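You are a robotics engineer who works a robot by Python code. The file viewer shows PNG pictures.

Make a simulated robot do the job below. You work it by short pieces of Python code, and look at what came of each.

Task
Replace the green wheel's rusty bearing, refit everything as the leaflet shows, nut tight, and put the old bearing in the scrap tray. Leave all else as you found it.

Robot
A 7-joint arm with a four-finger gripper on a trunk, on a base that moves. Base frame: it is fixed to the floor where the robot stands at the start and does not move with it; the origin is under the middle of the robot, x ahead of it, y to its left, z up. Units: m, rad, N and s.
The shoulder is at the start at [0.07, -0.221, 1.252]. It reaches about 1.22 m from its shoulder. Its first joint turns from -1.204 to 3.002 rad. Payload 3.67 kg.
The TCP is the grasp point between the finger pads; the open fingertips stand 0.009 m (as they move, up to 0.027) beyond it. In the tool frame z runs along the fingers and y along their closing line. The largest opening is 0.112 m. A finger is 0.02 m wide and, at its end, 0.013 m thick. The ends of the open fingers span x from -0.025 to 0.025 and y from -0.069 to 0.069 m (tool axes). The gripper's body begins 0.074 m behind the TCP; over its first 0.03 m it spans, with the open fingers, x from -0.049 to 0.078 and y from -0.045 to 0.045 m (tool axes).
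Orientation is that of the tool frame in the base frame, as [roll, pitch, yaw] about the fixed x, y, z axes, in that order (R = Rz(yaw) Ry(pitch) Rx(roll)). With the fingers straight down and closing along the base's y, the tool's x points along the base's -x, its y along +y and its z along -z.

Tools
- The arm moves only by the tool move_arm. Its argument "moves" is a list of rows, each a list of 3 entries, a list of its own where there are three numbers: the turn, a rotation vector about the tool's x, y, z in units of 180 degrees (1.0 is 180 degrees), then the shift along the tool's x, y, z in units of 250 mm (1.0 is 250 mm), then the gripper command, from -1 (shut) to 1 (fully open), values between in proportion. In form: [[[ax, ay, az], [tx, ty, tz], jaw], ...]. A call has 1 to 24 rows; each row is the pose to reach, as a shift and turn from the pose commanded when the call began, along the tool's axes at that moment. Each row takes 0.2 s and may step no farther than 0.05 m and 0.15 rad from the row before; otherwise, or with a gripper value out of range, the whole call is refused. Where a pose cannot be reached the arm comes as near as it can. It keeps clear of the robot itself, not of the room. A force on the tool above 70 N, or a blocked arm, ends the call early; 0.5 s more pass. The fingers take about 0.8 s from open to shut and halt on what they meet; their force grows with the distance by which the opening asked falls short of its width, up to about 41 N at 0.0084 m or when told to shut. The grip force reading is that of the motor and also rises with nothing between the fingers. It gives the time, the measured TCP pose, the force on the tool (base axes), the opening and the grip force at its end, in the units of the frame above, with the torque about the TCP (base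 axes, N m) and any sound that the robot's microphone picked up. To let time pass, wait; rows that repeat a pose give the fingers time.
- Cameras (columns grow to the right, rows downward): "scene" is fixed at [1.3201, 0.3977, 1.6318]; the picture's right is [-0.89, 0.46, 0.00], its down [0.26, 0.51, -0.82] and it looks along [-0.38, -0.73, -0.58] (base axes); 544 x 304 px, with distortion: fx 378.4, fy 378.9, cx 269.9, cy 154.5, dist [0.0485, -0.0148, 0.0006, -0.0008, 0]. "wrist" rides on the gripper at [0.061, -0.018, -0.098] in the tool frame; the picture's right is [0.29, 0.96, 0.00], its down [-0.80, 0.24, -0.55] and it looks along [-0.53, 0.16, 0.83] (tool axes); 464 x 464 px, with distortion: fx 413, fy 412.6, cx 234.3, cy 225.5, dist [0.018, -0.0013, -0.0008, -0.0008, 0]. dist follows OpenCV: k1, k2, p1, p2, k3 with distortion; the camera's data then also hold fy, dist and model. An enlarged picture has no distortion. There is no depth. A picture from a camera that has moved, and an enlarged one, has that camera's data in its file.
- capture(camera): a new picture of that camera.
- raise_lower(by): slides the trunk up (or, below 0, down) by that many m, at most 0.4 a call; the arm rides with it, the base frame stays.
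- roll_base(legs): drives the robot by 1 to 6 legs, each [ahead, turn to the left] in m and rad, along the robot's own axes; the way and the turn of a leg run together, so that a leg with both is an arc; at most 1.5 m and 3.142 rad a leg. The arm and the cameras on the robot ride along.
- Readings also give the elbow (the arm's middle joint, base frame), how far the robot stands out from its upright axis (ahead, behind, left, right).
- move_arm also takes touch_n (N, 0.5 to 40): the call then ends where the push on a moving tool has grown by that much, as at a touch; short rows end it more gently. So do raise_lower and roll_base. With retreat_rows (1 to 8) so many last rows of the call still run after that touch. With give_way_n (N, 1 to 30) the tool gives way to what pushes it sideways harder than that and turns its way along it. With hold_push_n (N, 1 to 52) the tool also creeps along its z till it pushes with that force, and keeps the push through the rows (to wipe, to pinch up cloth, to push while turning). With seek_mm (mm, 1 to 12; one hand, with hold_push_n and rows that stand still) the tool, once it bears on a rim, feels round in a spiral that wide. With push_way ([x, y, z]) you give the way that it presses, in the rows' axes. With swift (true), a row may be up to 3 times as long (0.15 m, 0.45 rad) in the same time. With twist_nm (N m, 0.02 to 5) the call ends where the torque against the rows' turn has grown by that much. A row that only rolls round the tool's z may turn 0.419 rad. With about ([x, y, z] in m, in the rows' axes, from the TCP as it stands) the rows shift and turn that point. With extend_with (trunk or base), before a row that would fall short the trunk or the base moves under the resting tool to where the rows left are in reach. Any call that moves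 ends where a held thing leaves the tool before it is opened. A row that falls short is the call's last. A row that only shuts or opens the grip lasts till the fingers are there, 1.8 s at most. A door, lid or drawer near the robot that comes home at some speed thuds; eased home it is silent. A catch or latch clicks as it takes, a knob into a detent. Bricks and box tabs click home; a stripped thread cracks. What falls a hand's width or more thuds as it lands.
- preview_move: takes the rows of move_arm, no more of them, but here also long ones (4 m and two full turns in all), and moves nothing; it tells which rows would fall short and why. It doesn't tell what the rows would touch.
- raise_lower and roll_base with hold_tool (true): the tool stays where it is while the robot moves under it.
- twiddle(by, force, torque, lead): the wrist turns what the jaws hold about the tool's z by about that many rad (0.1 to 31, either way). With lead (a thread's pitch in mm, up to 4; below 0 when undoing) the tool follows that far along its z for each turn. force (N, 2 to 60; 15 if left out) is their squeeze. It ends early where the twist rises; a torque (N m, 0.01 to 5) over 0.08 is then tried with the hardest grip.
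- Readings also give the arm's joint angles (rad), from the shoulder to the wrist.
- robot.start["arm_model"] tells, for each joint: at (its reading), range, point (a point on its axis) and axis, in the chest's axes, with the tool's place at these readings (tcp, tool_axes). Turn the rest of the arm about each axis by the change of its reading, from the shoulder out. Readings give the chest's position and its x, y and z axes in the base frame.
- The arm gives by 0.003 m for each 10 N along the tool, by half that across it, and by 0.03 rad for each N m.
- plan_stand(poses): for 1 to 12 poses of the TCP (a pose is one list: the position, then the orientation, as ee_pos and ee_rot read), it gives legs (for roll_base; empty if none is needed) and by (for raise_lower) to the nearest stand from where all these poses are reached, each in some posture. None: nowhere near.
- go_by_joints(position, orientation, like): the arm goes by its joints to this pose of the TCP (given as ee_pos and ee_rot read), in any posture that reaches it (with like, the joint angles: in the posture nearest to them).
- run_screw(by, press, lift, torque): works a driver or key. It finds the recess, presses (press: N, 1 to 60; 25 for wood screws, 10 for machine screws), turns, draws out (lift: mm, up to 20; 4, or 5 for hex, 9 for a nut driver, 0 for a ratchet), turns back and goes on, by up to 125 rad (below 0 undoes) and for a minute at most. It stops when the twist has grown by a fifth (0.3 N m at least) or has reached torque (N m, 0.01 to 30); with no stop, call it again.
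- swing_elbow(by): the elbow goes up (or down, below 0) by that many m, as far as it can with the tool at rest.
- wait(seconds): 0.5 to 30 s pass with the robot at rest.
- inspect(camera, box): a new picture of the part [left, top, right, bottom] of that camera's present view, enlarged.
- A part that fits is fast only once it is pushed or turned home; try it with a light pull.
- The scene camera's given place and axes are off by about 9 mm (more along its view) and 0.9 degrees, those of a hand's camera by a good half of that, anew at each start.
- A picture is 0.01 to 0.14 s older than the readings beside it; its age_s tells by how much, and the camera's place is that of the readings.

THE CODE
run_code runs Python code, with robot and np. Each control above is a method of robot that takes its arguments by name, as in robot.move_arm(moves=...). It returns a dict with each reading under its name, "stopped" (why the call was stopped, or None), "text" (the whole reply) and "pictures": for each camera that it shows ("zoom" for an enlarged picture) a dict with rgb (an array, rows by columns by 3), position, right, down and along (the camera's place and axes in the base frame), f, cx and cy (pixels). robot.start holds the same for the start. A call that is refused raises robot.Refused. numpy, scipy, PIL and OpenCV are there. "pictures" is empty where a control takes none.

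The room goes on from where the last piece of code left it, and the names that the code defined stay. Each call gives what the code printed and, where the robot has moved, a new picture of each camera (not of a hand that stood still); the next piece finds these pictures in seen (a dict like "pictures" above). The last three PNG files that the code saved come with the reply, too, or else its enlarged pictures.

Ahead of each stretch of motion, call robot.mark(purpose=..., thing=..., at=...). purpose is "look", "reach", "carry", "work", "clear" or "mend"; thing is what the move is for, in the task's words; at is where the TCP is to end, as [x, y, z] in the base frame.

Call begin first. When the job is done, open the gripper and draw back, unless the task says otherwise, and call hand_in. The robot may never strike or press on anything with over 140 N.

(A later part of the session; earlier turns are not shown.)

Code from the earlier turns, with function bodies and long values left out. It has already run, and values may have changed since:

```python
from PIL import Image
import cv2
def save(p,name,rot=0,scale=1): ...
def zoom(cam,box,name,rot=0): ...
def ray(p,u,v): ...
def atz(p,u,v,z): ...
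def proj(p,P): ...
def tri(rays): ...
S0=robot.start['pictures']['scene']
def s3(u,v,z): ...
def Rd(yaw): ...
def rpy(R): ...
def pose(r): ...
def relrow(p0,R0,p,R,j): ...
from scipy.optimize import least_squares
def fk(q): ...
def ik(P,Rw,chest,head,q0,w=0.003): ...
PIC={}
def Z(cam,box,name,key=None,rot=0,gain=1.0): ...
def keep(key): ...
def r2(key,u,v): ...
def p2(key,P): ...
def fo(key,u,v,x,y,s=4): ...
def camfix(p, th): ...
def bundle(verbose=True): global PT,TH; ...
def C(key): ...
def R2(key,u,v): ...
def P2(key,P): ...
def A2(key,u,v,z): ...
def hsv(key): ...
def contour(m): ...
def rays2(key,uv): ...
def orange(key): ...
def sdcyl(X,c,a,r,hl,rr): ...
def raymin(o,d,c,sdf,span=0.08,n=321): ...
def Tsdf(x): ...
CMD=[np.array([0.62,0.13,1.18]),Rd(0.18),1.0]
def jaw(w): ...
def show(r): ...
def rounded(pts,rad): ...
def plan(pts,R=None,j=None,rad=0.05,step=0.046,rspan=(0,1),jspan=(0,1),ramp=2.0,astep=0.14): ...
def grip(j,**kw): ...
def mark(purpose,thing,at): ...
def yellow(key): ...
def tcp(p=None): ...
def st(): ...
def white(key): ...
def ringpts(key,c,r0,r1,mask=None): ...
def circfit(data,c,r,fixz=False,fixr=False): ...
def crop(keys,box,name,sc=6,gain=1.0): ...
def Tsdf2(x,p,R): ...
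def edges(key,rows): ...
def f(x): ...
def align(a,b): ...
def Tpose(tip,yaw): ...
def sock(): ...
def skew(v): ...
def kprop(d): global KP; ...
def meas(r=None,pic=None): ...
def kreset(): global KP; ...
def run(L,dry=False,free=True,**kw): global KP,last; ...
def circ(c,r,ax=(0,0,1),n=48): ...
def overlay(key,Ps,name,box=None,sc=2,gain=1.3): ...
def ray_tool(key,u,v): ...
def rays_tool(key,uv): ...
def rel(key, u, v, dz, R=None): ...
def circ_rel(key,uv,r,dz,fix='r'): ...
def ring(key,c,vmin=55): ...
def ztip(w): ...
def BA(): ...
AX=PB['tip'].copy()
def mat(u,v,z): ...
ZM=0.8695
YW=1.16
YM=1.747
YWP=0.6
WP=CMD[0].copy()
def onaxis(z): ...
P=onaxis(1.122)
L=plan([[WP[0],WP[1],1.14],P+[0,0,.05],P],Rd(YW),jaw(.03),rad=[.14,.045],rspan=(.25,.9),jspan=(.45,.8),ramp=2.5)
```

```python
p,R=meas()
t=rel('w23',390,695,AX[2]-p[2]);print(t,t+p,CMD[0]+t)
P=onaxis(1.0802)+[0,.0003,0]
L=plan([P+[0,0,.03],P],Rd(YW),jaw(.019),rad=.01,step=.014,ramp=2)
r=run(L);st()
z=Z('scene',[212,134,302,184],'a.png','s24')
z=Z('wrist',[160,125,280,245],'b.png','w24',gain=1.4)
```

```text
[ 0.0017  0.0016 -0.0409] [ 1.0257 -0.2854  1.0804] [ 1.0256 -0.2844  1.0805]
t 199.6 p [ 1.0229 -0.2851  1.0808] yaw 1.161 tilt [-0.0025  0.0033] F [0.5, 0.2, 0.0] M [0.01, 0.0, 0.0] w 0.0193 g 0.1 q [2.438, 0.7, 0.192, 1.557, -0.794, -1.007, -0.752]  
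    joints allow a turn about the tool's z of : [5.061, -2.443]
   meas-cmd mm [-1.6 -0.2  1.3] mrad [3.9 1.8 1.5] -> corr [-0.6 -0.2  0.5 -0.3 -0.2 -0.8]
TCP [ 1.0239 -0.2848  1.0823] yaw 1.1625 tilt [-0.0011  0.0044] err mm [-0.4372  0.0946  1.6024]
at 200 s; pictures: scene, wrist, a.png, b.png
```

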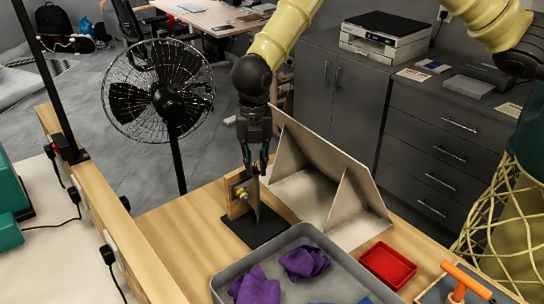

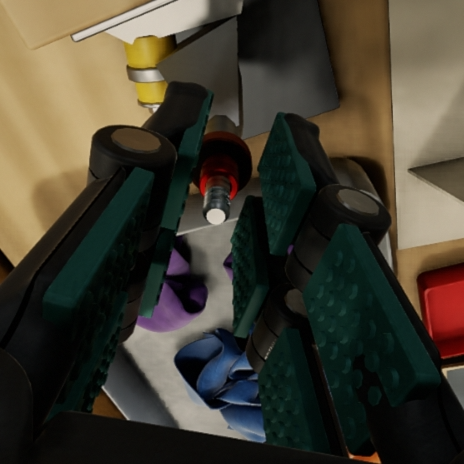

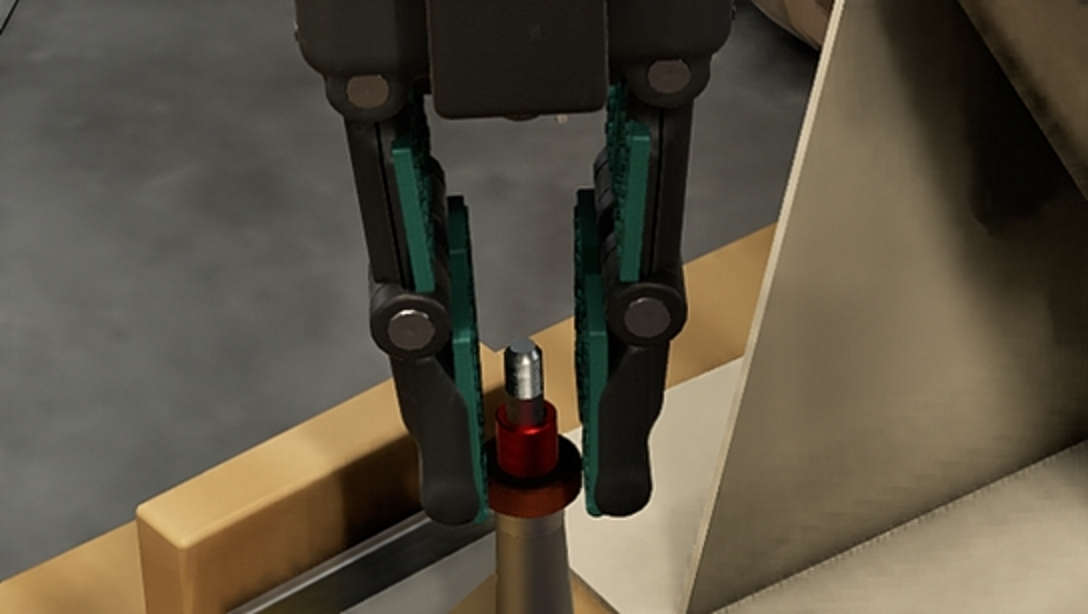

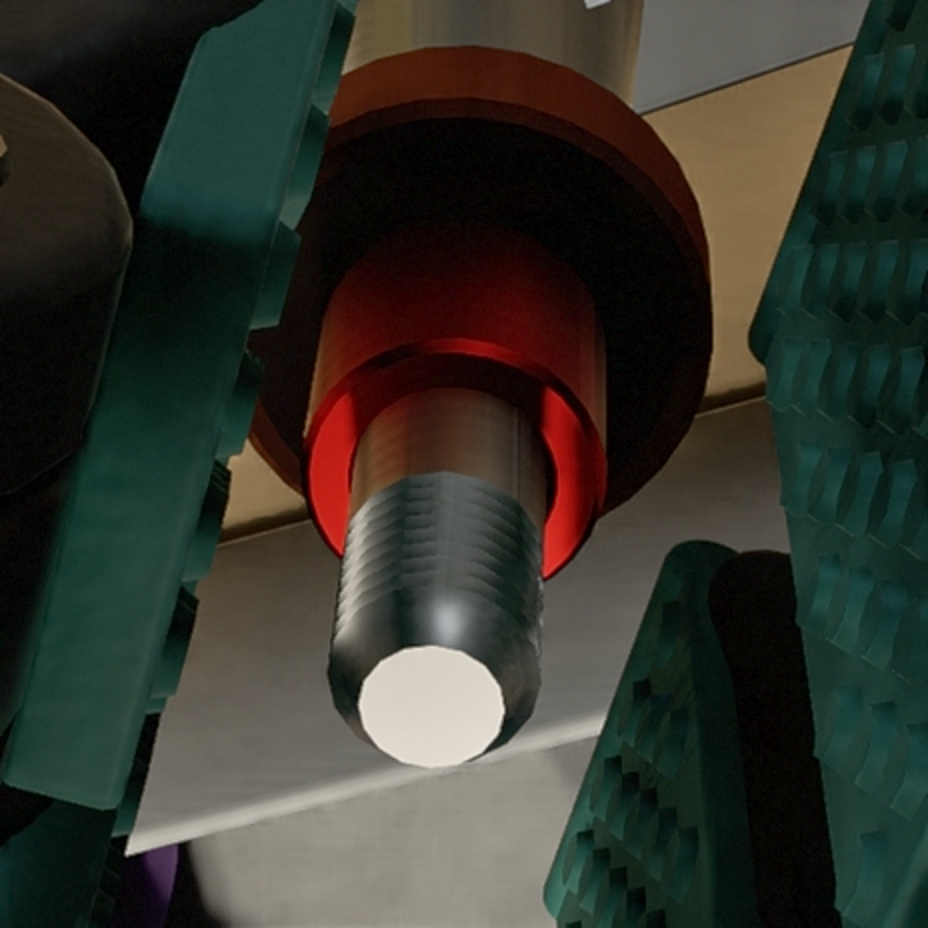

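```python
rs=[]
for k,w,u,v in [('s12','w12',501.5,80),('s13','w13',498,73),('s14','w14',501,58),('s20','w20',511,80),('s24','w24',518.5,83)]:
    p,R=meas(pic=PIC[w]);o,d=R2(k,u,v);o=R.T@(o-p);d=R.T@d;rs.append(o+d*(-.0255-o[0])/d[0]);print(rs[-1])
PIN=np.mean(rs,0)
def locate(wk,wuv,sk=None,suv=None,feat=None,target=None):
    p,R=meas(pic=PIC[wk]);feat=PIN if feat is None else feat;target=AX if target is None else target
    def f(x):
        out=[(x-p)/.0006]
        if wuv is not None:
            o,d=ray_tool(wk,*wuv);out.append(np.cross(target-x-R@o,R@d)/.00015)
        if sk: o,d=R2(sk,*suv);out.append(np.cross(x+R@feat-o,d)/.0003)
        return np.concatenate(out)
    x=least_squares(f,p,x_scale=.001).x;print('TCP',x,'to axle mm',(AX-x)[:2]*1000,'cmd',CMD[0]);return x
x=locate('w24',(431,706),'s24',(518.5,83))
x13=locate('w13',(422,423),'s13',(498,73))
x20=locate('w20',(425,488),'s20',(511,80))
```

```text
[-0.0255  0.0006 -0.0785]
[-0.0255  0.0007 -0.0782]
[-0.0255  0.0005 -0.0779]
[-0.0255  0.0002 -0.0783]
[-0.0255  0.0001 -0.0778]
TCP [ 1.0237 -0.2849  1.0813] to axle mm [ 1.2947 -0.1092] cmd [ 1.0244 -0.2849  1.0807]
TCP [ 1.0251 -0.2848  1.1   ] to axle mm [-0.1261 -0.2315] cmd [ 1.0244 -0.2849  1.0807]
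TCP [ 1.0254 -0.2853  1.0722] to axle mm [-0.3968  0.3   ] cmd [ 1.0244 -0.2849  1.0807]
at 200 s; pictures: none, as the robot has not moved
```

```python
P=CMD[0]+[.0009,0,-.0008]
r=run([(P,Rd(YW),jaw(.016)),(P,Rd(YW),jaw(.012)),(P,Rd(YW),jaw(.0035))],free=False);st()
z=Z('scene',[212,134,302,184],'a.png','s25')
z=Z('wrist',[160,125,280,245],'b.png','w25',gain=1.6)
```

```text
t 200.4 p [ 1.0254 -0.2853  1.0812] yaw 1.161 tilt [-0.0017  0.0051] F [-0.3, 1.4, 1.4] M [0.0, -0.03, 0.01] w 0.0056 g 13.6 q [2.435, 0.7, 0.192, 1.553, -0.792, -1.009, -0.756]  
    mean force : [0.55, 0.59, 0.1]
    joints allow a turn about the tool's z of : [5.061, -2.443]
   meas-cmd mm [-0.3 -0.9  1.4]
TCP [ 1.0245 -0.2862  1.0814] yaw 1.1628 tilt [-0.0018  0.004 ] err mm [-0.731  -1.344   1.5703]
at 200 s; pictures: scene, wrist, a.png, b.png
```

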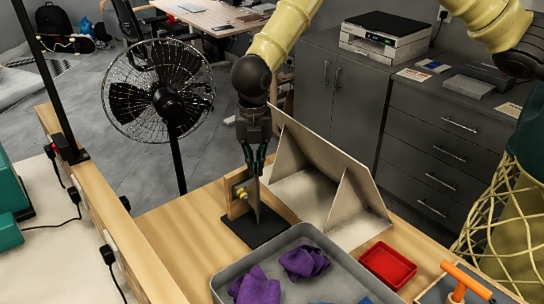

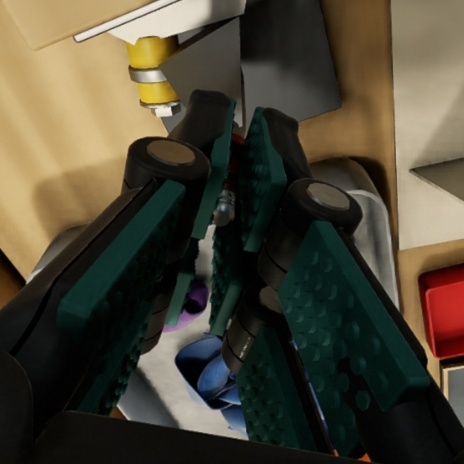

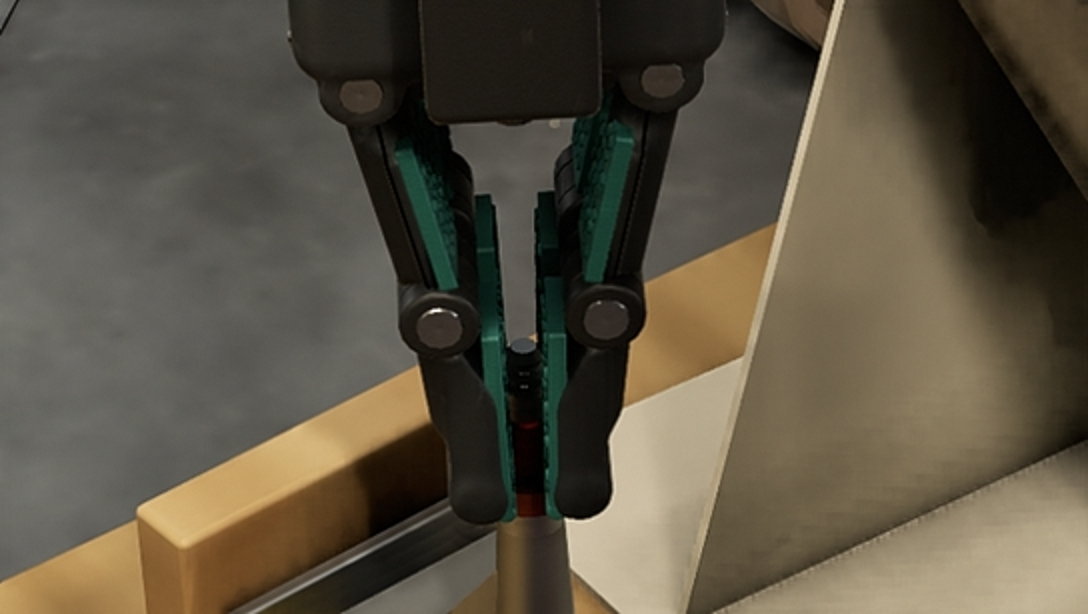

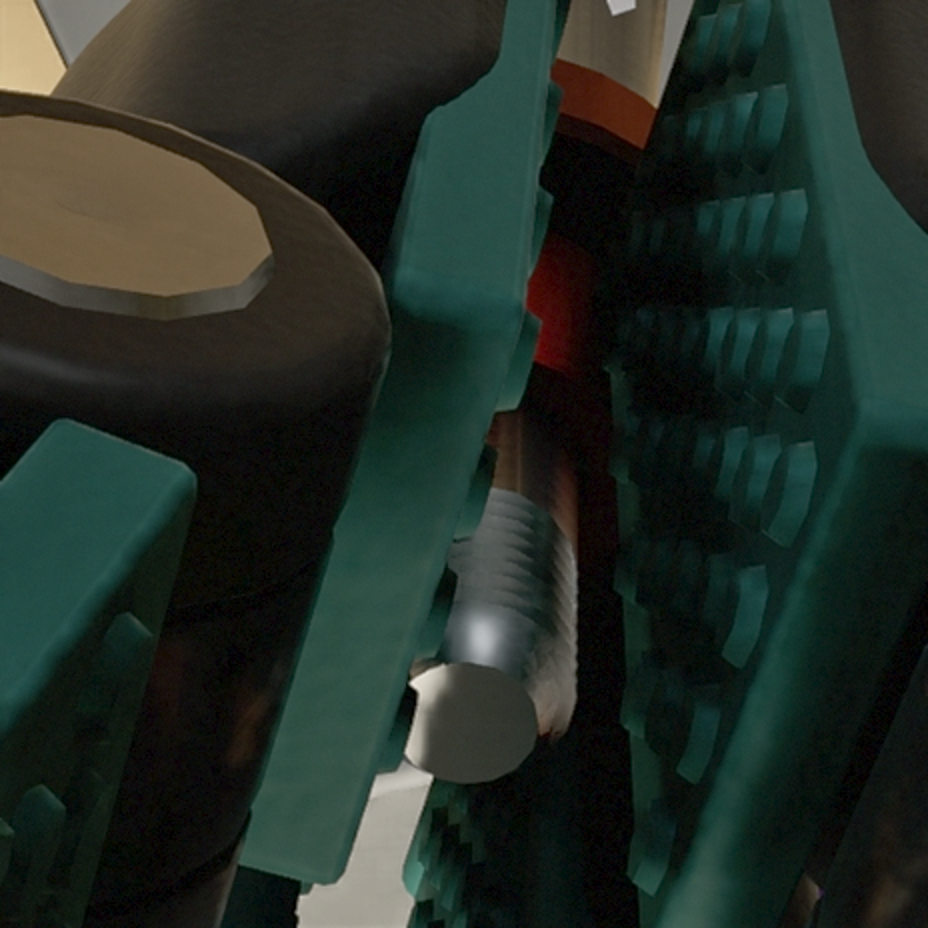

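```python
SG=locate('w25',(468,722),'s25',(512,88))
SP=mat(.04,.04,ZM+SG[2]-1.052)
mark('carry','red spacer off the axle to the parts mat',SP)
P=CMD[0].copy()
L=[(P+[0,0,z],CMD[1],CMD[2]) for z in [.001,.004,.008,.013,.018,.023,.028,.033,.038,.042]]
r=run(L,touch_n=8);st()
z=Z('scene',[212,124,302,174],'a.png','s26')
z=Z('wrist',[160,125,280,245],'b.png','w26',gain=1.6)
```

```text
TCP [ 1.025  -0.2853  1.0806] to axle mm [-0.0203  0.2294] cmd [ 1.0253 -0.2849  1.0799]
t 202.9 p [ 1.0253 -0.2846  1.1236] yaw 1.161 tilt [-0.0017  0.0051] F [-0.4, 0.4, -0.1] M [-0.02, -0.03, 0.0] w 0.0061 g 13.3 q [2.487, 0.7, 0.204, 1.545, -0.784, -1.075, -0.757]  
    joints allow a turn about the tool's z of : [4.887, -2.443]
   meas-cmd mm [-0.8  0.7  2.1] mrad [4.2 1.7 0.4] -> corr [-0.2  0.2  0.6 -0.4 -0.3 -0.1]
TCP [ 1.0236 -0.2837  1.1244] yaw 1.1601 tilt [-0.0017  0.0034] err mm [-1.4411  1.0194  1.9254]
at 203 s; pictures: scene, wrist, a.png, b.png
```

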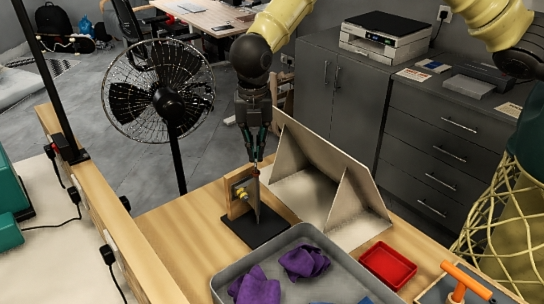

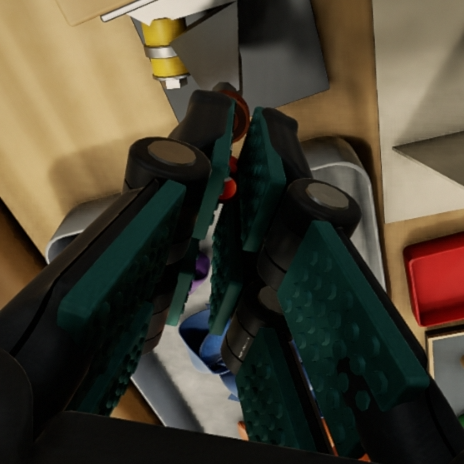

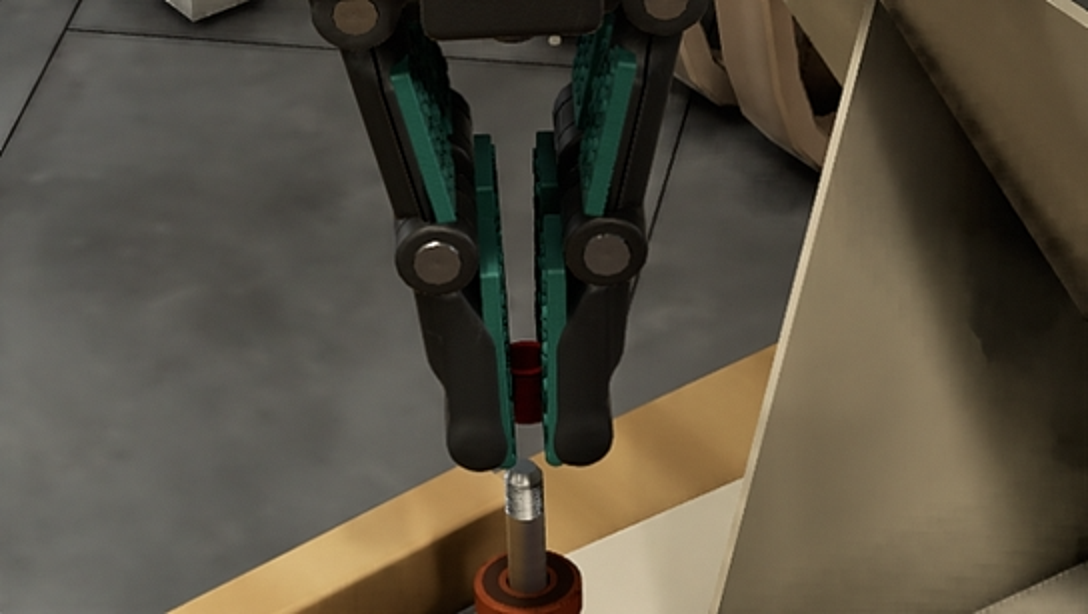

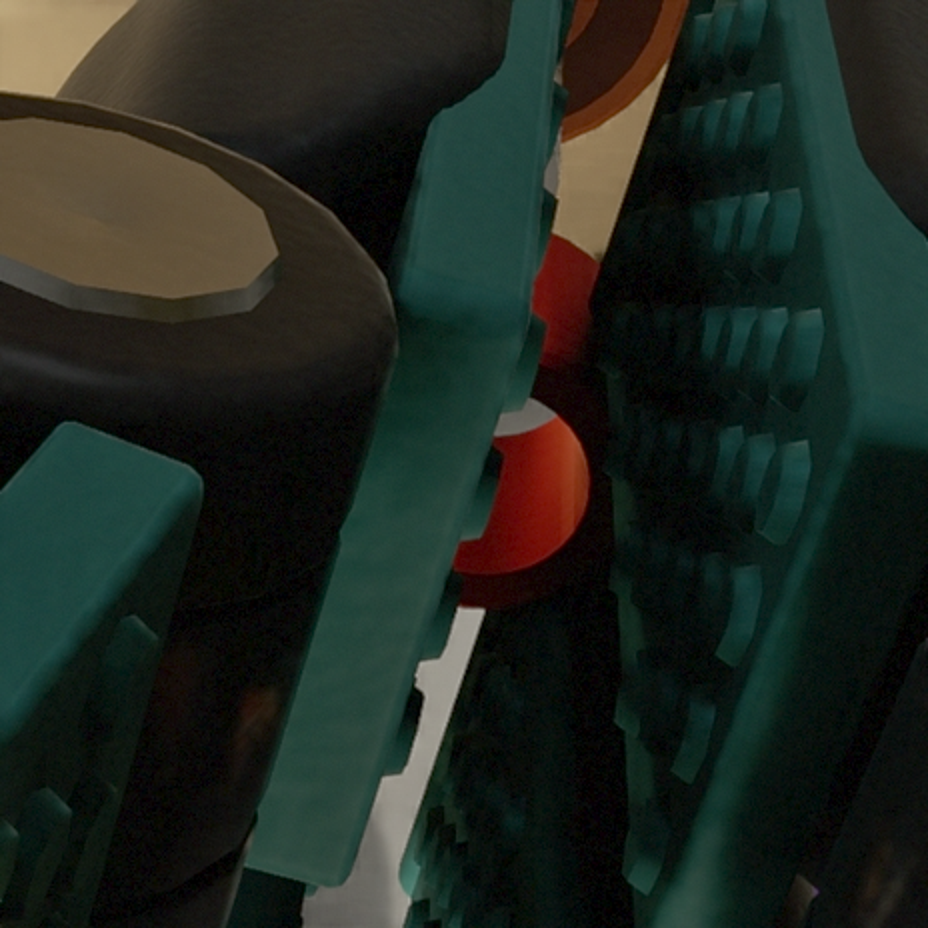

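```python
L=plan([[CMD[0][0],CMD[0][1],1.165],[SP[0],SP[1],1.15],SP+[0,0,.016]],Rd(YM),None,rad=[.04,.14],rspan=(.1,.75),ramp=2.5)
run(L,dry=True)
r=run(L)
P=CMD[0].copy()
L=[(np.array([P[0],P[1],SP[2]+z]),Rd(YM),CMD[2]) for z in [.011,.006,.003,.0015,0,-.0015,-.003,-.0045,-.006]]
r=run(L,touch_n=2.5);st()
z=Z('scene',[410,233,530,304],'a.png','s27')
z=Z('wrist',[160,125,280,245],'b.png','w27',gain=1.6)
```

```text
19 every row is in reach
t 207.5 p [0.6831 0.105  0.9128] yaw 1.748 tilt [0.0001 0.0031] F [-0.9, 0.1, 0.0] M [-0.02, 0.01, -0.02] w 0.0058 g 12.9 q [2.337, -0.035, 0.38, 2.21, -1.018, -0.291, -0.208]  
    joints allow a turn about the tool's z of : [2.618, -2.967]
   meas-cmd mm [-0.7 -0.2 -1.4] mrad [2.1 0.5 1.5] -> corr [-0.1 -0.1 -0.4 -0.1 -0.4  0.3]
t 209.5 p [0.6837 0.1061 0.8977] yaw 1.748 tilt [0.0001 0.0031] F [0.0, -0.8, 1.1] M [-0.02, -0.02, 0.01] w 0.0058 g 13.1 q [2.314, -0.066, 0.361, 2.199, -1.025, -0.258, -0.194] STOP stopped in row 7: the force on the tool changed by as much as was asked; the commanded pose now lies on the row's line, as far along as the tool got
    joints allow a turn about the tool's z of : [2.618, -2.967]
    stopped in row 7 : the force on the tool changed by as much as was asked; the commanded pose now lies on the row's line, as far along as the tool got
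   meas-cmd mm [ 0.3  0.9 -0. ] mrad [ 1.6 -0.1  0.2] -> corr [ 0.1  0.2 -0.   0.2 -0.1 -0. ]
TCP [0.6838 0.1059 0.8983] yaw 1.7468 tilt [0.0001 0.0002] err mm [0.2496 0.5122 0.3009]
at 209 s; pictures: scene, wrist, a.png, b.png
```

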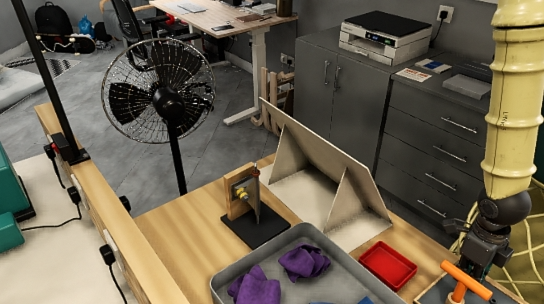

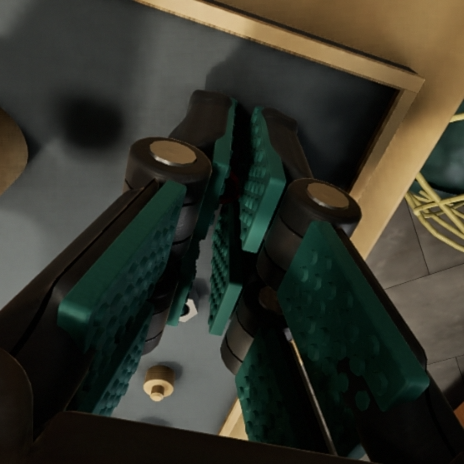

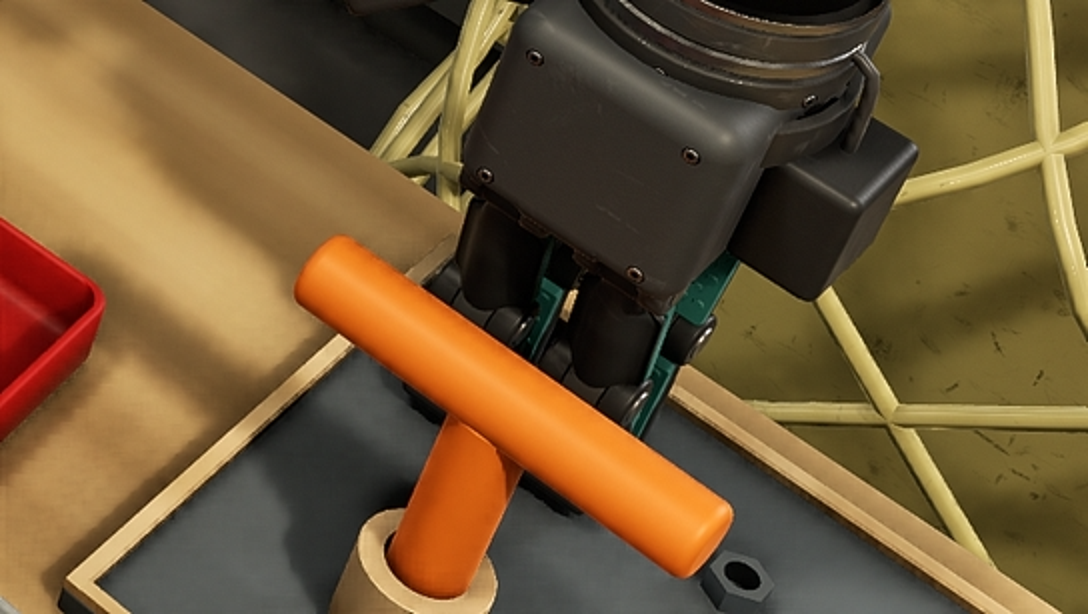

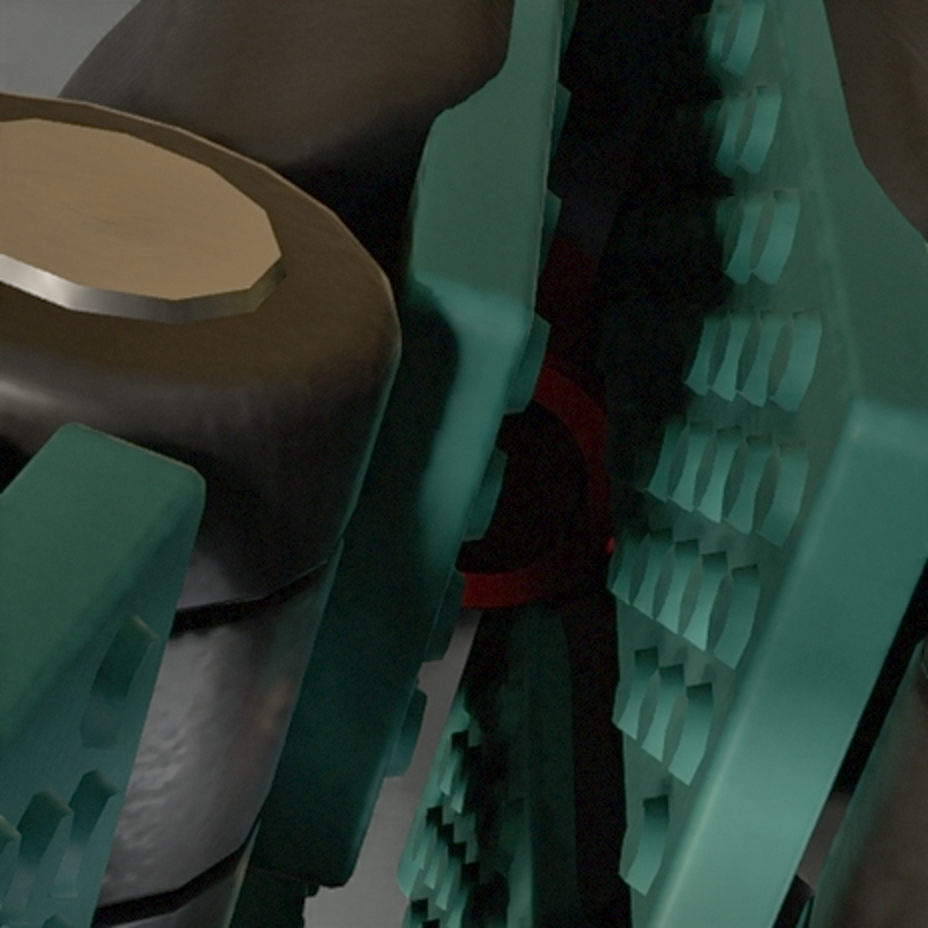

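```python
SP=CMD[0].copy()
mark('clear','red spacer',SP+[0,0,.1])
r=grip(jaw(.019))
z=Z('wrist',[160,125,280,245],'c.png','w28',gain=1.6)
P=onaxis(1.075)
L=plan([[SP[0],SP[1],1.15],onaxis(1.17),P],Rd(YW),jaw(.036),rad=[.14,.05],rspan=(.3,.85),jspan=(.45,.6),ramp=3)
run(L,dry=True)
mark('reach','rusty bearing',onaxis(1.0722))
r=run(L);st()
z=Z('scene',[212,134,302,184],'a.png','s29')
z=Z('wrist',[160,125,280,245],'b.png','w29',gain=1.4)
```

```text
t 210.6 p [0.6834 0.1051 0.8977] yaw 1.748 tilt [0.0001 0.0031] F [-0.3, -0.3, 0.3] M [0.01, 0.01, -0.03] w 0.0186 g 0.1 q [2.314, -0.066, 0.358, 2.199, -1.026, -0.255, -0.194]  
    mean force : [0.24, 0.04, 0.39]
    joints allow a turn about the tool's z of : [2.618, -2.967]
   meas-cmd mm [-0.5  0.   0.1] mrad [ 2.4 -0.6  1.2] -> corr [-0.1 -0.   0.1  0.2 -0.1  0.3]
21 every row is in reach
t 215.4 p [ 1.0251 -0.2853  1.0755] yaw 1.164 tilt [ 0.0005 -0.0002] F [0.6, 0.3, -0.3] M [-0.01, 0.01, 0.0] w 0.037 g 0.2 q [2.429, 0.702, 0.194, 1.557, -0.803, -1.0, -0.749]  
    joints allow a turn about the tool's z of : [5.061, -2.443]
   meas-cmd mm [-0.8  0.2  0.3] mrad [-0.1  1.   3. ] -> corr [-0.3 -0.1  0.2 -0.2 -0.2 -0.4]
TCP [ 1.0232 -0.2844  1.0751] yaw 1.1625 tilt [-0.0025  0.    ] err mm [-1.4764  0.6495 -0.1037]
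at 215 s; pictures: scene, wrist, c.png, a.png, b.png
```

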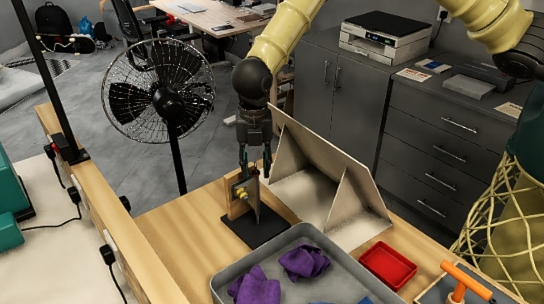

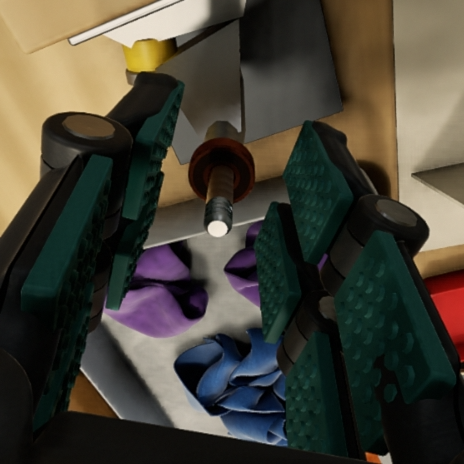

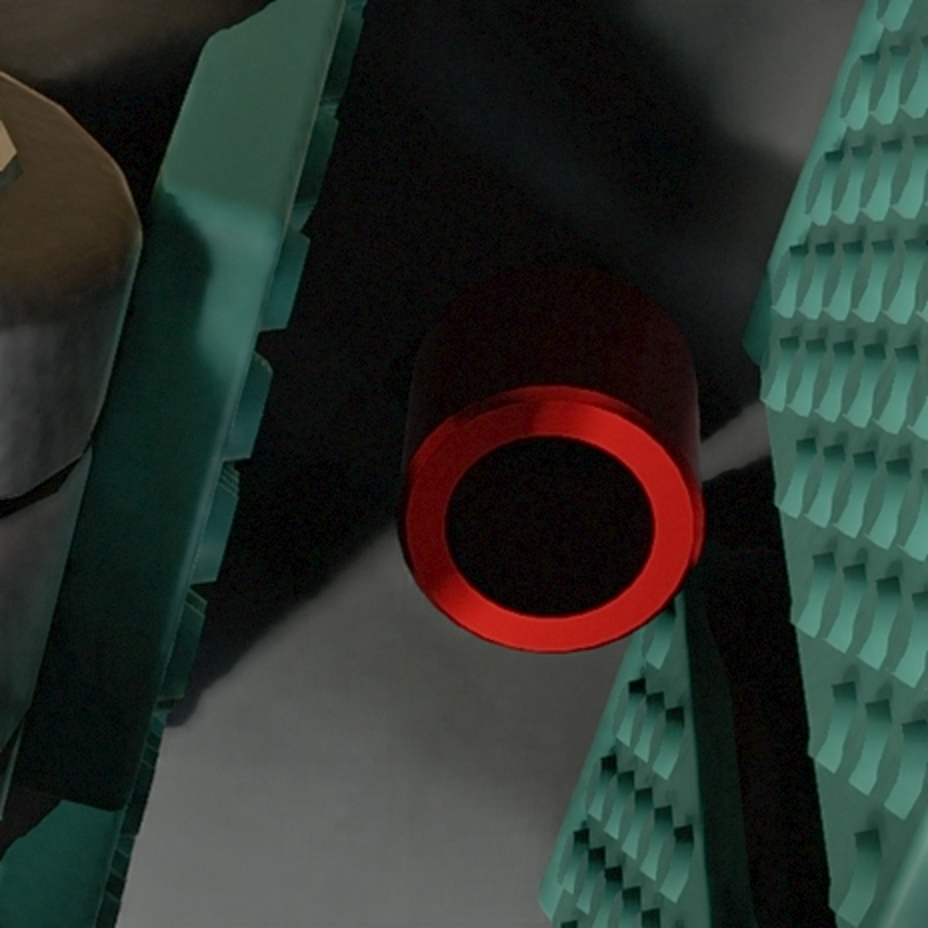

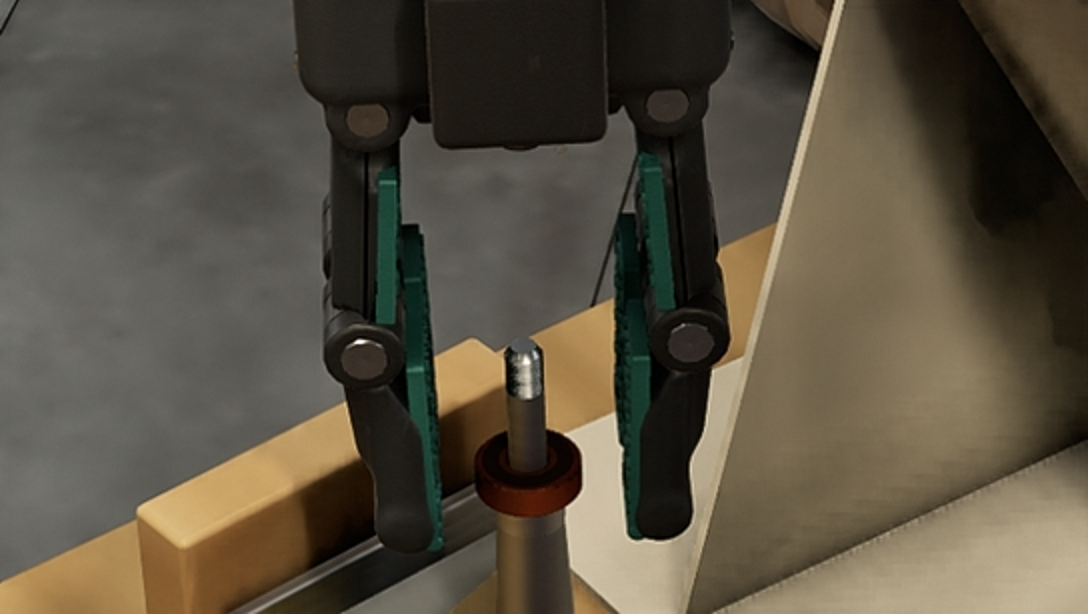

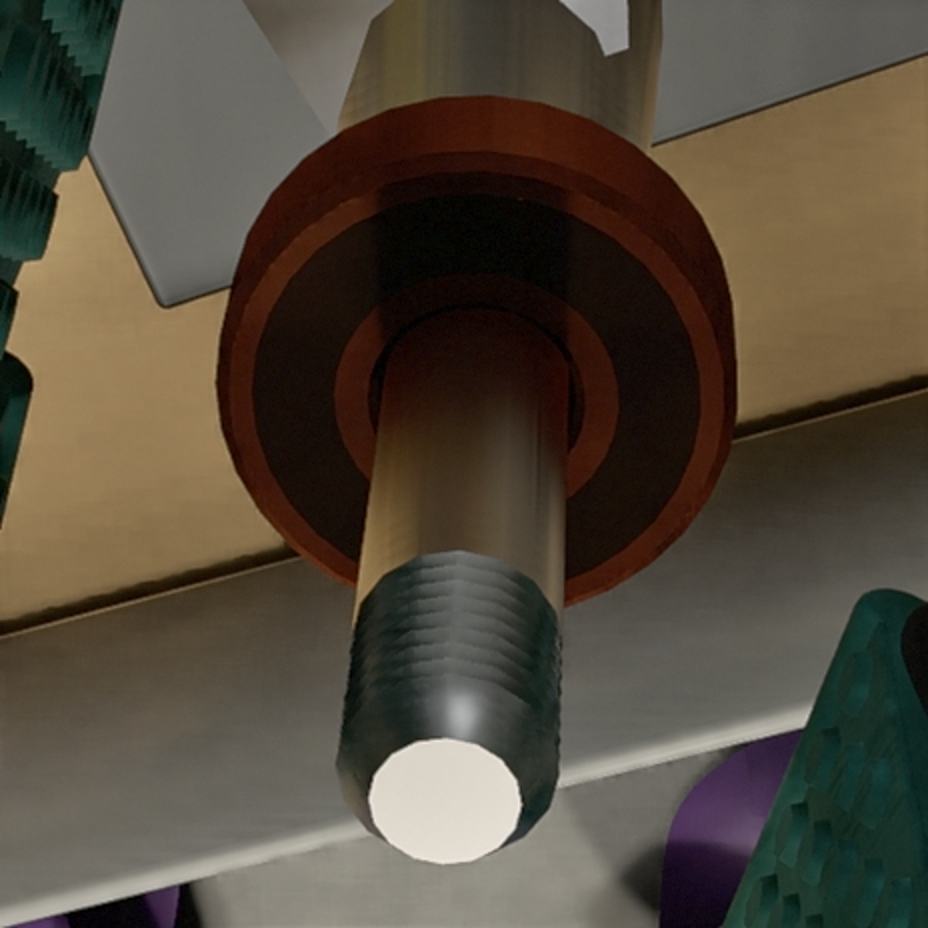

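```python
p28,_=meas(pic=PIC['w28']);SPN=SP+rel('w28',550,526,ZM+.011-SP[2]);print('spacer now',SPN)
x=locate('w29',(446,801),'s29',(517,113))
P=CMD[0]+np.r_[(AX-x)[:2]*.75,1.0724-x[2]]
r=run([(P,Rd(YW),jaw(.030)),(P,Rd(YW),jaw(.025)),(P,Rd(YW),jaw(.015))],free=False);st()
z=Z('wrist',[160,125,280,245],'c.png','w30',gain=1.4)
print(r['mean force'])
if np.linalg.norm(r['mean force'])<4 and r['gripper_width']>.018:
    TR=np.array([0.8085,-0.013,0.895])
    mark('carry','rusty bearing to the scrap tray',TR)
    P=CMD[0].copy()
    L=[(P+[0,0,z],CMD[1],CMD[2]) for z in [.001,.004,.008,.013,.018,.023,.028,.033,.038,.043,.048]]
    r=run(L,touch_n=10);st()
z=Z('scene',[212,124,302,174],'a.png','s31')
z=Z('wrist',[160,105,280,225],'b.png','w31',gain=1.4)
```

```text
spacer now [0.6803 0.106  0.8805]
TCP [ 1.0245 -0.2849  1.0752] to axle mm [ 0.4949 -0.1496] cmd [ 1.0247 -0.2851  1.0752]
t 216.4 p [ 1.0242 -0.2867  1.0721] yaw 1.164 tilt [-0.0011  0.0015] F [-0.1, 0.4, -1.1] M [0.05, 0.0, 0.03] w 0.0193 g 15.0 q [2.424, 0.702, 0.195, 1.555, -0.801, -1.0, -0.75]  
    mean force : [-0.43, 0.49, 0.17]
    joints allow a turn about the tool's z of : [5.061, -2.443]
   meas-cmd mm [-0.5 -0.3  0.1]
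TCP [ 1.0248 -0.2843  1.0729] yaw 1.1641 tilt [-0.0011  0.0016] err mm [-0.2112  0.9243  0.4578]
[-0.43, 0.49, 0.17]
t 219.7 p [ 1.0257 -0.2872  1.1198] yaw 1.164 tilt [-0.0011  0.0015] F [-0.5, 0.0, -0.2] M [-0.02, -0.02, 0.04] w 0.0193 g 15.1 q [2.482, 0.7, 0.202, 1.539, -0.787, -1.072, -0.763]  
    joints allow a turn about the tool's z of : [4.887, -2.443]
   meas-cmd mm [ 0.6 -2.  -0.3] mrad [1.5 0.7 2.7] -> corr [ 0.  -0.5 -0.2  0.5  0.2 -0.3]
TCP [ 1.0256 -0.2871  1.1204] yaw 1.1618 tilt [-0.0004  0.0014] err mm [ 0.4796 -1.4115  0.1666]
at 220 s; pictures: scene, wrist, c.png, a.png, b.png
```

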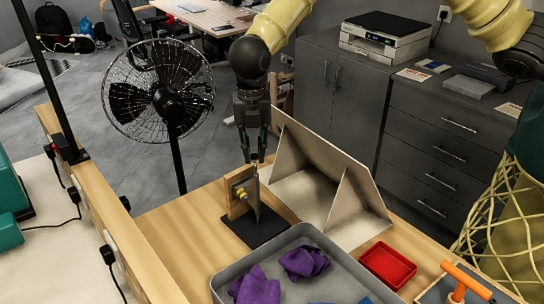

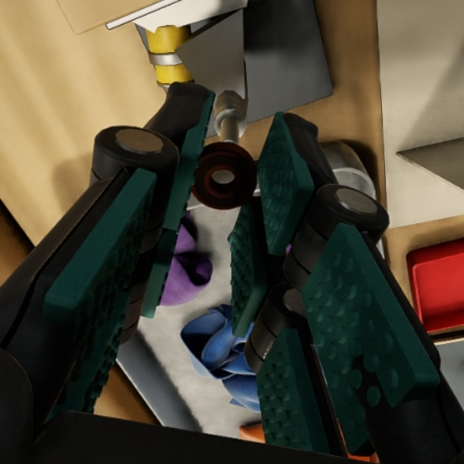

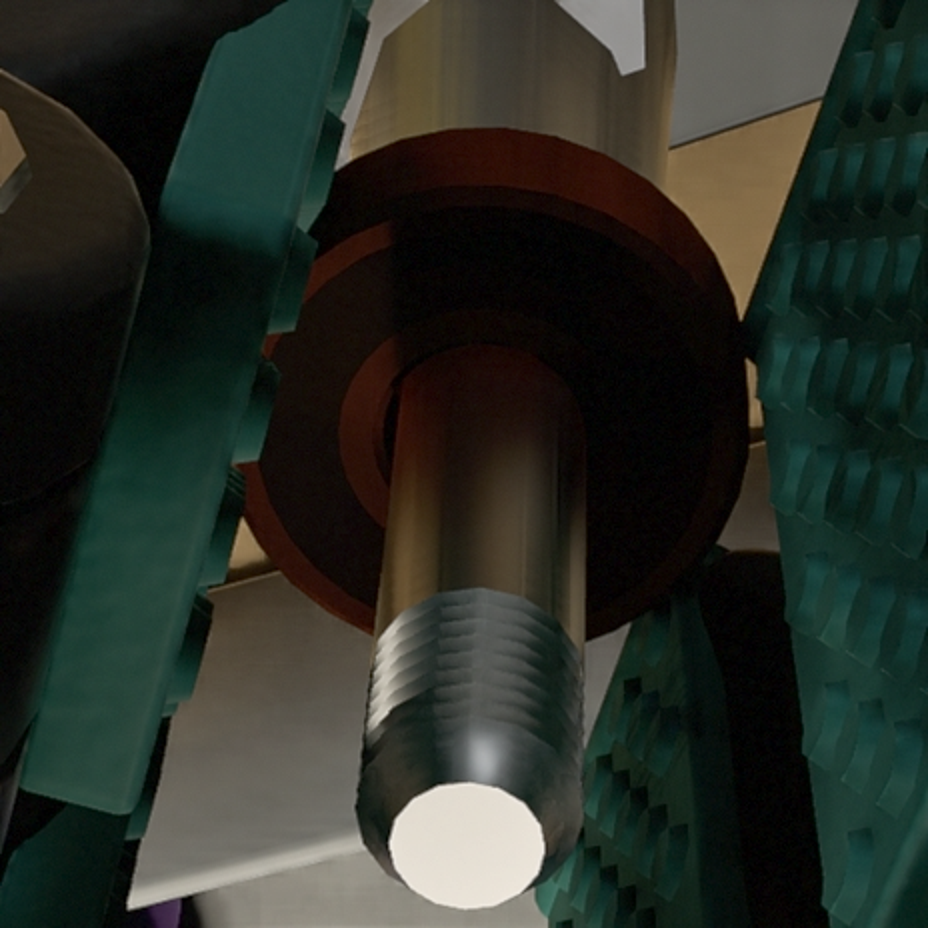

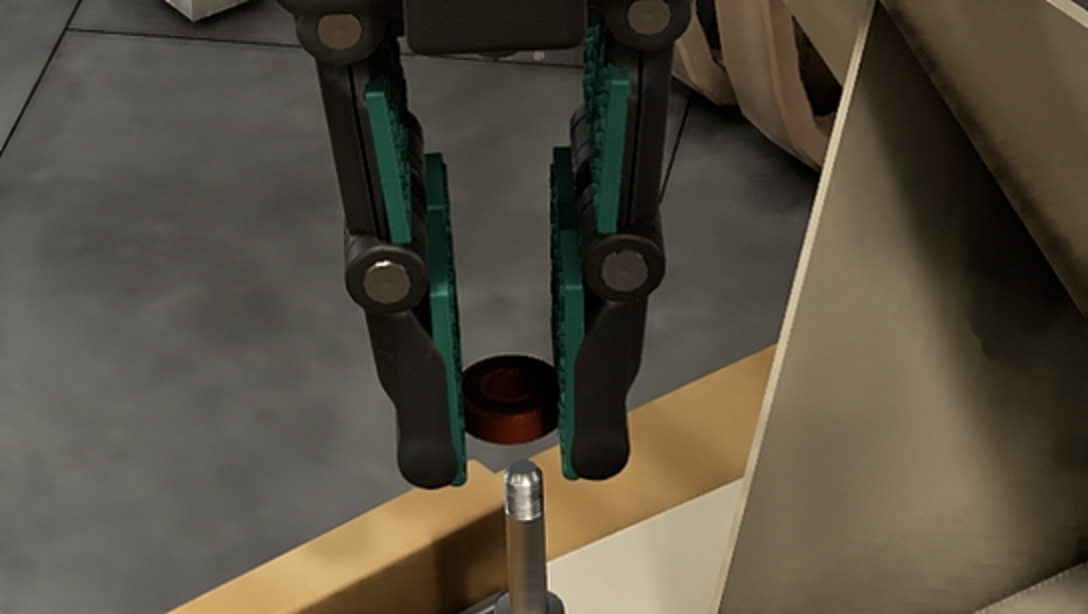

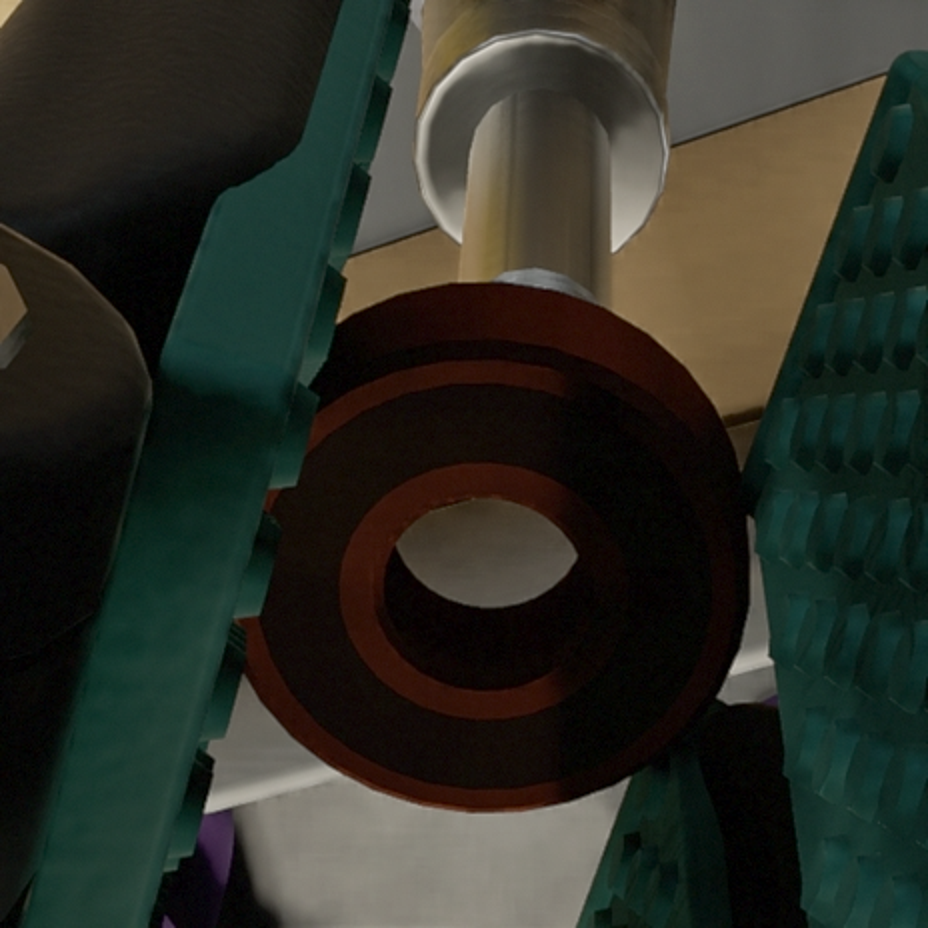

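```python
cs=np.array([A2('s2r',u,v,.883) for u,v in [(431,202),(714,398),(553,548),(272,333)]]);print(cs,cs.mean(0))
print('leaflet top corner',A2('s8',1064,204,1.085),'foot',A2('s2r',528,82,.86),'bin',A2('s2r',270,368,.93))
TR=np.r_[cs.mean(0)[:2],.889]
mark('carry','rusty bearing to the scrap tray',TR)
L=plan([[CMD[0][0],CMD[0][1],1.165],[TR[0],TR[1],1.15],TR+[0,0,.018]],Rd(.2),None,rad=[.04,.1],rspan=(.1,.7),ramp=2.5)
run(L,dry=True)
r=run(L)
z=Z('scene',[300,140,480,300],'c.png','s32')
P=CMD[0].copy()
L=[(np.array([P[0],P[1],TR[2]+z]),Rd(.2),CMD[2]) for z in [.013,.009,.006,.004,.002,0,-.002,-.004,-.006]]
r=run(L,touch_n=2.5);st()
z=Z('scene',[335,215,455,295],'a.png','s33')
```

```text
[[ 0.7829 -0.0735  0.883 ]
 [ 0.7592  0.0288  0.883 ]
 [ 0.8402  0.0462  0.883 ]
 [ 0.8631 -0.0554  0.883 ]] [ 0.8113 -0.0135  0.883 ]
leaflet top corner [ 0.8939 -0.2923  1.085 ] foot [ 0.6986 -0.1146  0.86  ] bin [ 0.9009 -0.0177  0.93  ]
16 every row is in reach
t 222.4 p [ 0.8273 -0.0257  1.1454] yaw 0.313 tilt [ 0.0003 -0.0205] F [-0.5, 0.5, 1.2] M [0.09, -0.08, 0.02] w 0.0186 g 14.9 q [2.686, 0.222, 0.201, 2.018, -0.449, -0.764, 0.358] STOP stopped in row 11: the force on the tool passed its limit at 78 N (the readings are from after the stop); the commanded pose is now the measured one
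    joints allow a turn about the tool's z of : [2.094, -3.84]
    stops so far : 1, the hardest at 78 N
    stopped in row 11 : the force on the tool passed its limit at 78 N (the readings are from after the stop); the commanded pose is now the measured one
   meas-cmd mm [-5.4 14.7 15.2] mrad [-20.2  -1.2 -50.6] -> corr [  1.2   6.   13.2  -2.9   0.1 -15.7]
Traceback (most recent call last):
  File "code65", line 12, in <module>
    r=run(L,touch_n=2.5);st()
  File "code34", line 26, in run
    r=robot.move_arm(moves=rows,**kw);last=r;show(r)
Refused: row 1 steps farther than a row can; nothing moved
at 222 s; hardest force stop 78 N; pictures: scene, wrist, c.png
```

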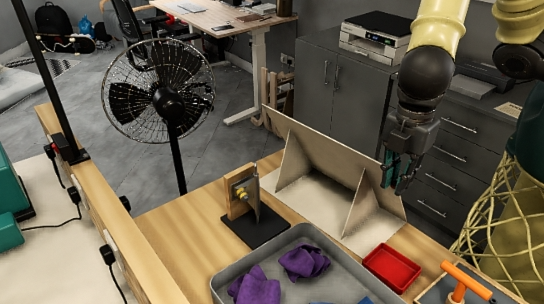

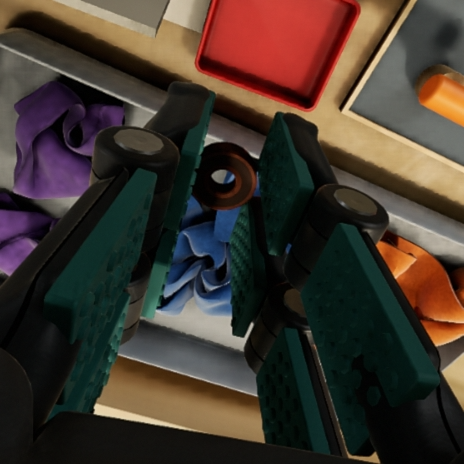

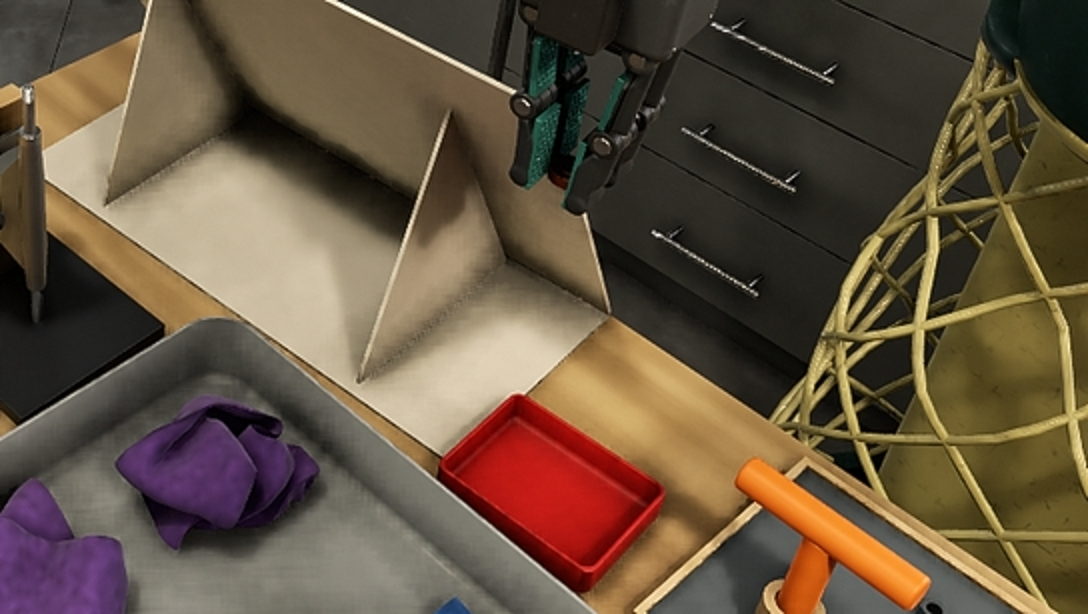

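```python
kreset();CMD[2]=jaw(.015);print(CMD)
p=dict(S0);p['cam']='scene';PIC['0s']=p;keep('33')
def R1(key,u,v): return ray(C(key),u,v)
def A1(key,u,v,z):
    o,d=R1(key,u,v);return o+d*(z-o[2])/d[2]
o,d1=R2('1w',45,390);_,d2=R2('1w',715,615);n=np.cross(d1,d2)
for u,v in [(780,291),(1102,500)]:
    a,d=R1('0s',(u+.5)/3-.5,(v+.5)/3-.5);print('old top corner',a+d*((o-a)@n)/(d@n))
for u,v in [(1177,678),(1045,760),(972,695),(806,552)]: print('old foot',A1('0s',(u+.5)/3-.5,(v+.5)/3-.5,.862))
for u,v in [(610,316),(443,455),(360,382),(108,204),(46,168)]: print('new foot',A2('s32',u,v,.862))
cs2=np.array([A2('s32',u,v,.883) for u,v in [(519,395),(664,489),(589,566),(440,461)]]);print(cs2,cs2.mean(0))
z=Z('scene',[340,125,460,205],'a.png','s33')
z=Z('wrist',[160,105,280,225],'b.png','w33',gain=1.4)
Image.fromarray(cv2.resize(np.vstack([S0['rgb'][80:304,190:500],seen['scene']['rgb'][80:304,190:500]]),None,fx=3,fy=3,interpolation=cv2.INTER_CUBIC)).save('c.png')
```

```text
[array([ 0.8268, -0.0253,  1.1457]), array([[-0.9513, -0.3083,  0.0007],
       [-0.3083,  0.9511, -0.0201],
       [ 0.0055, -0.0194, -0.9998]]), -0.7321428571428572]
old top corner [ 0.9    -0.5094  1.125 ]
old top corner [ 0.8433 -0.0996  1.1257]
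old foot [ 0.7021 -0.1128  0.862 ]
old foot [ 0.8647 -0.0932  0.862 ]
old foot [ 0.8776 -0.1828  0.862 ]
old foot [ 0.9173 -0.4304  0.862 ]
new foot [ 0.658  -0.1043  0.862 ]
new foot [ 0.8418 -0.0626  0.862 ]
new foot [ 0.852  -0.1385  0.862 ]
new foot [ 0.9164 -0.3816  0.862 ]
new foot [ 0.9398 -0.4443  0.862 ]
[[ 0.7799 -0.0657  0.883 ]
 [ 0.7524  0.0343  0.883 ]
 [ 0.8317  0.054   0.883 ]
 [ 0.8597 -0.0475  0.883 ]] [ 0.8059 -0.0062  0.883 ]
at 222 s; pictures: a.png, b.png, c.png
```

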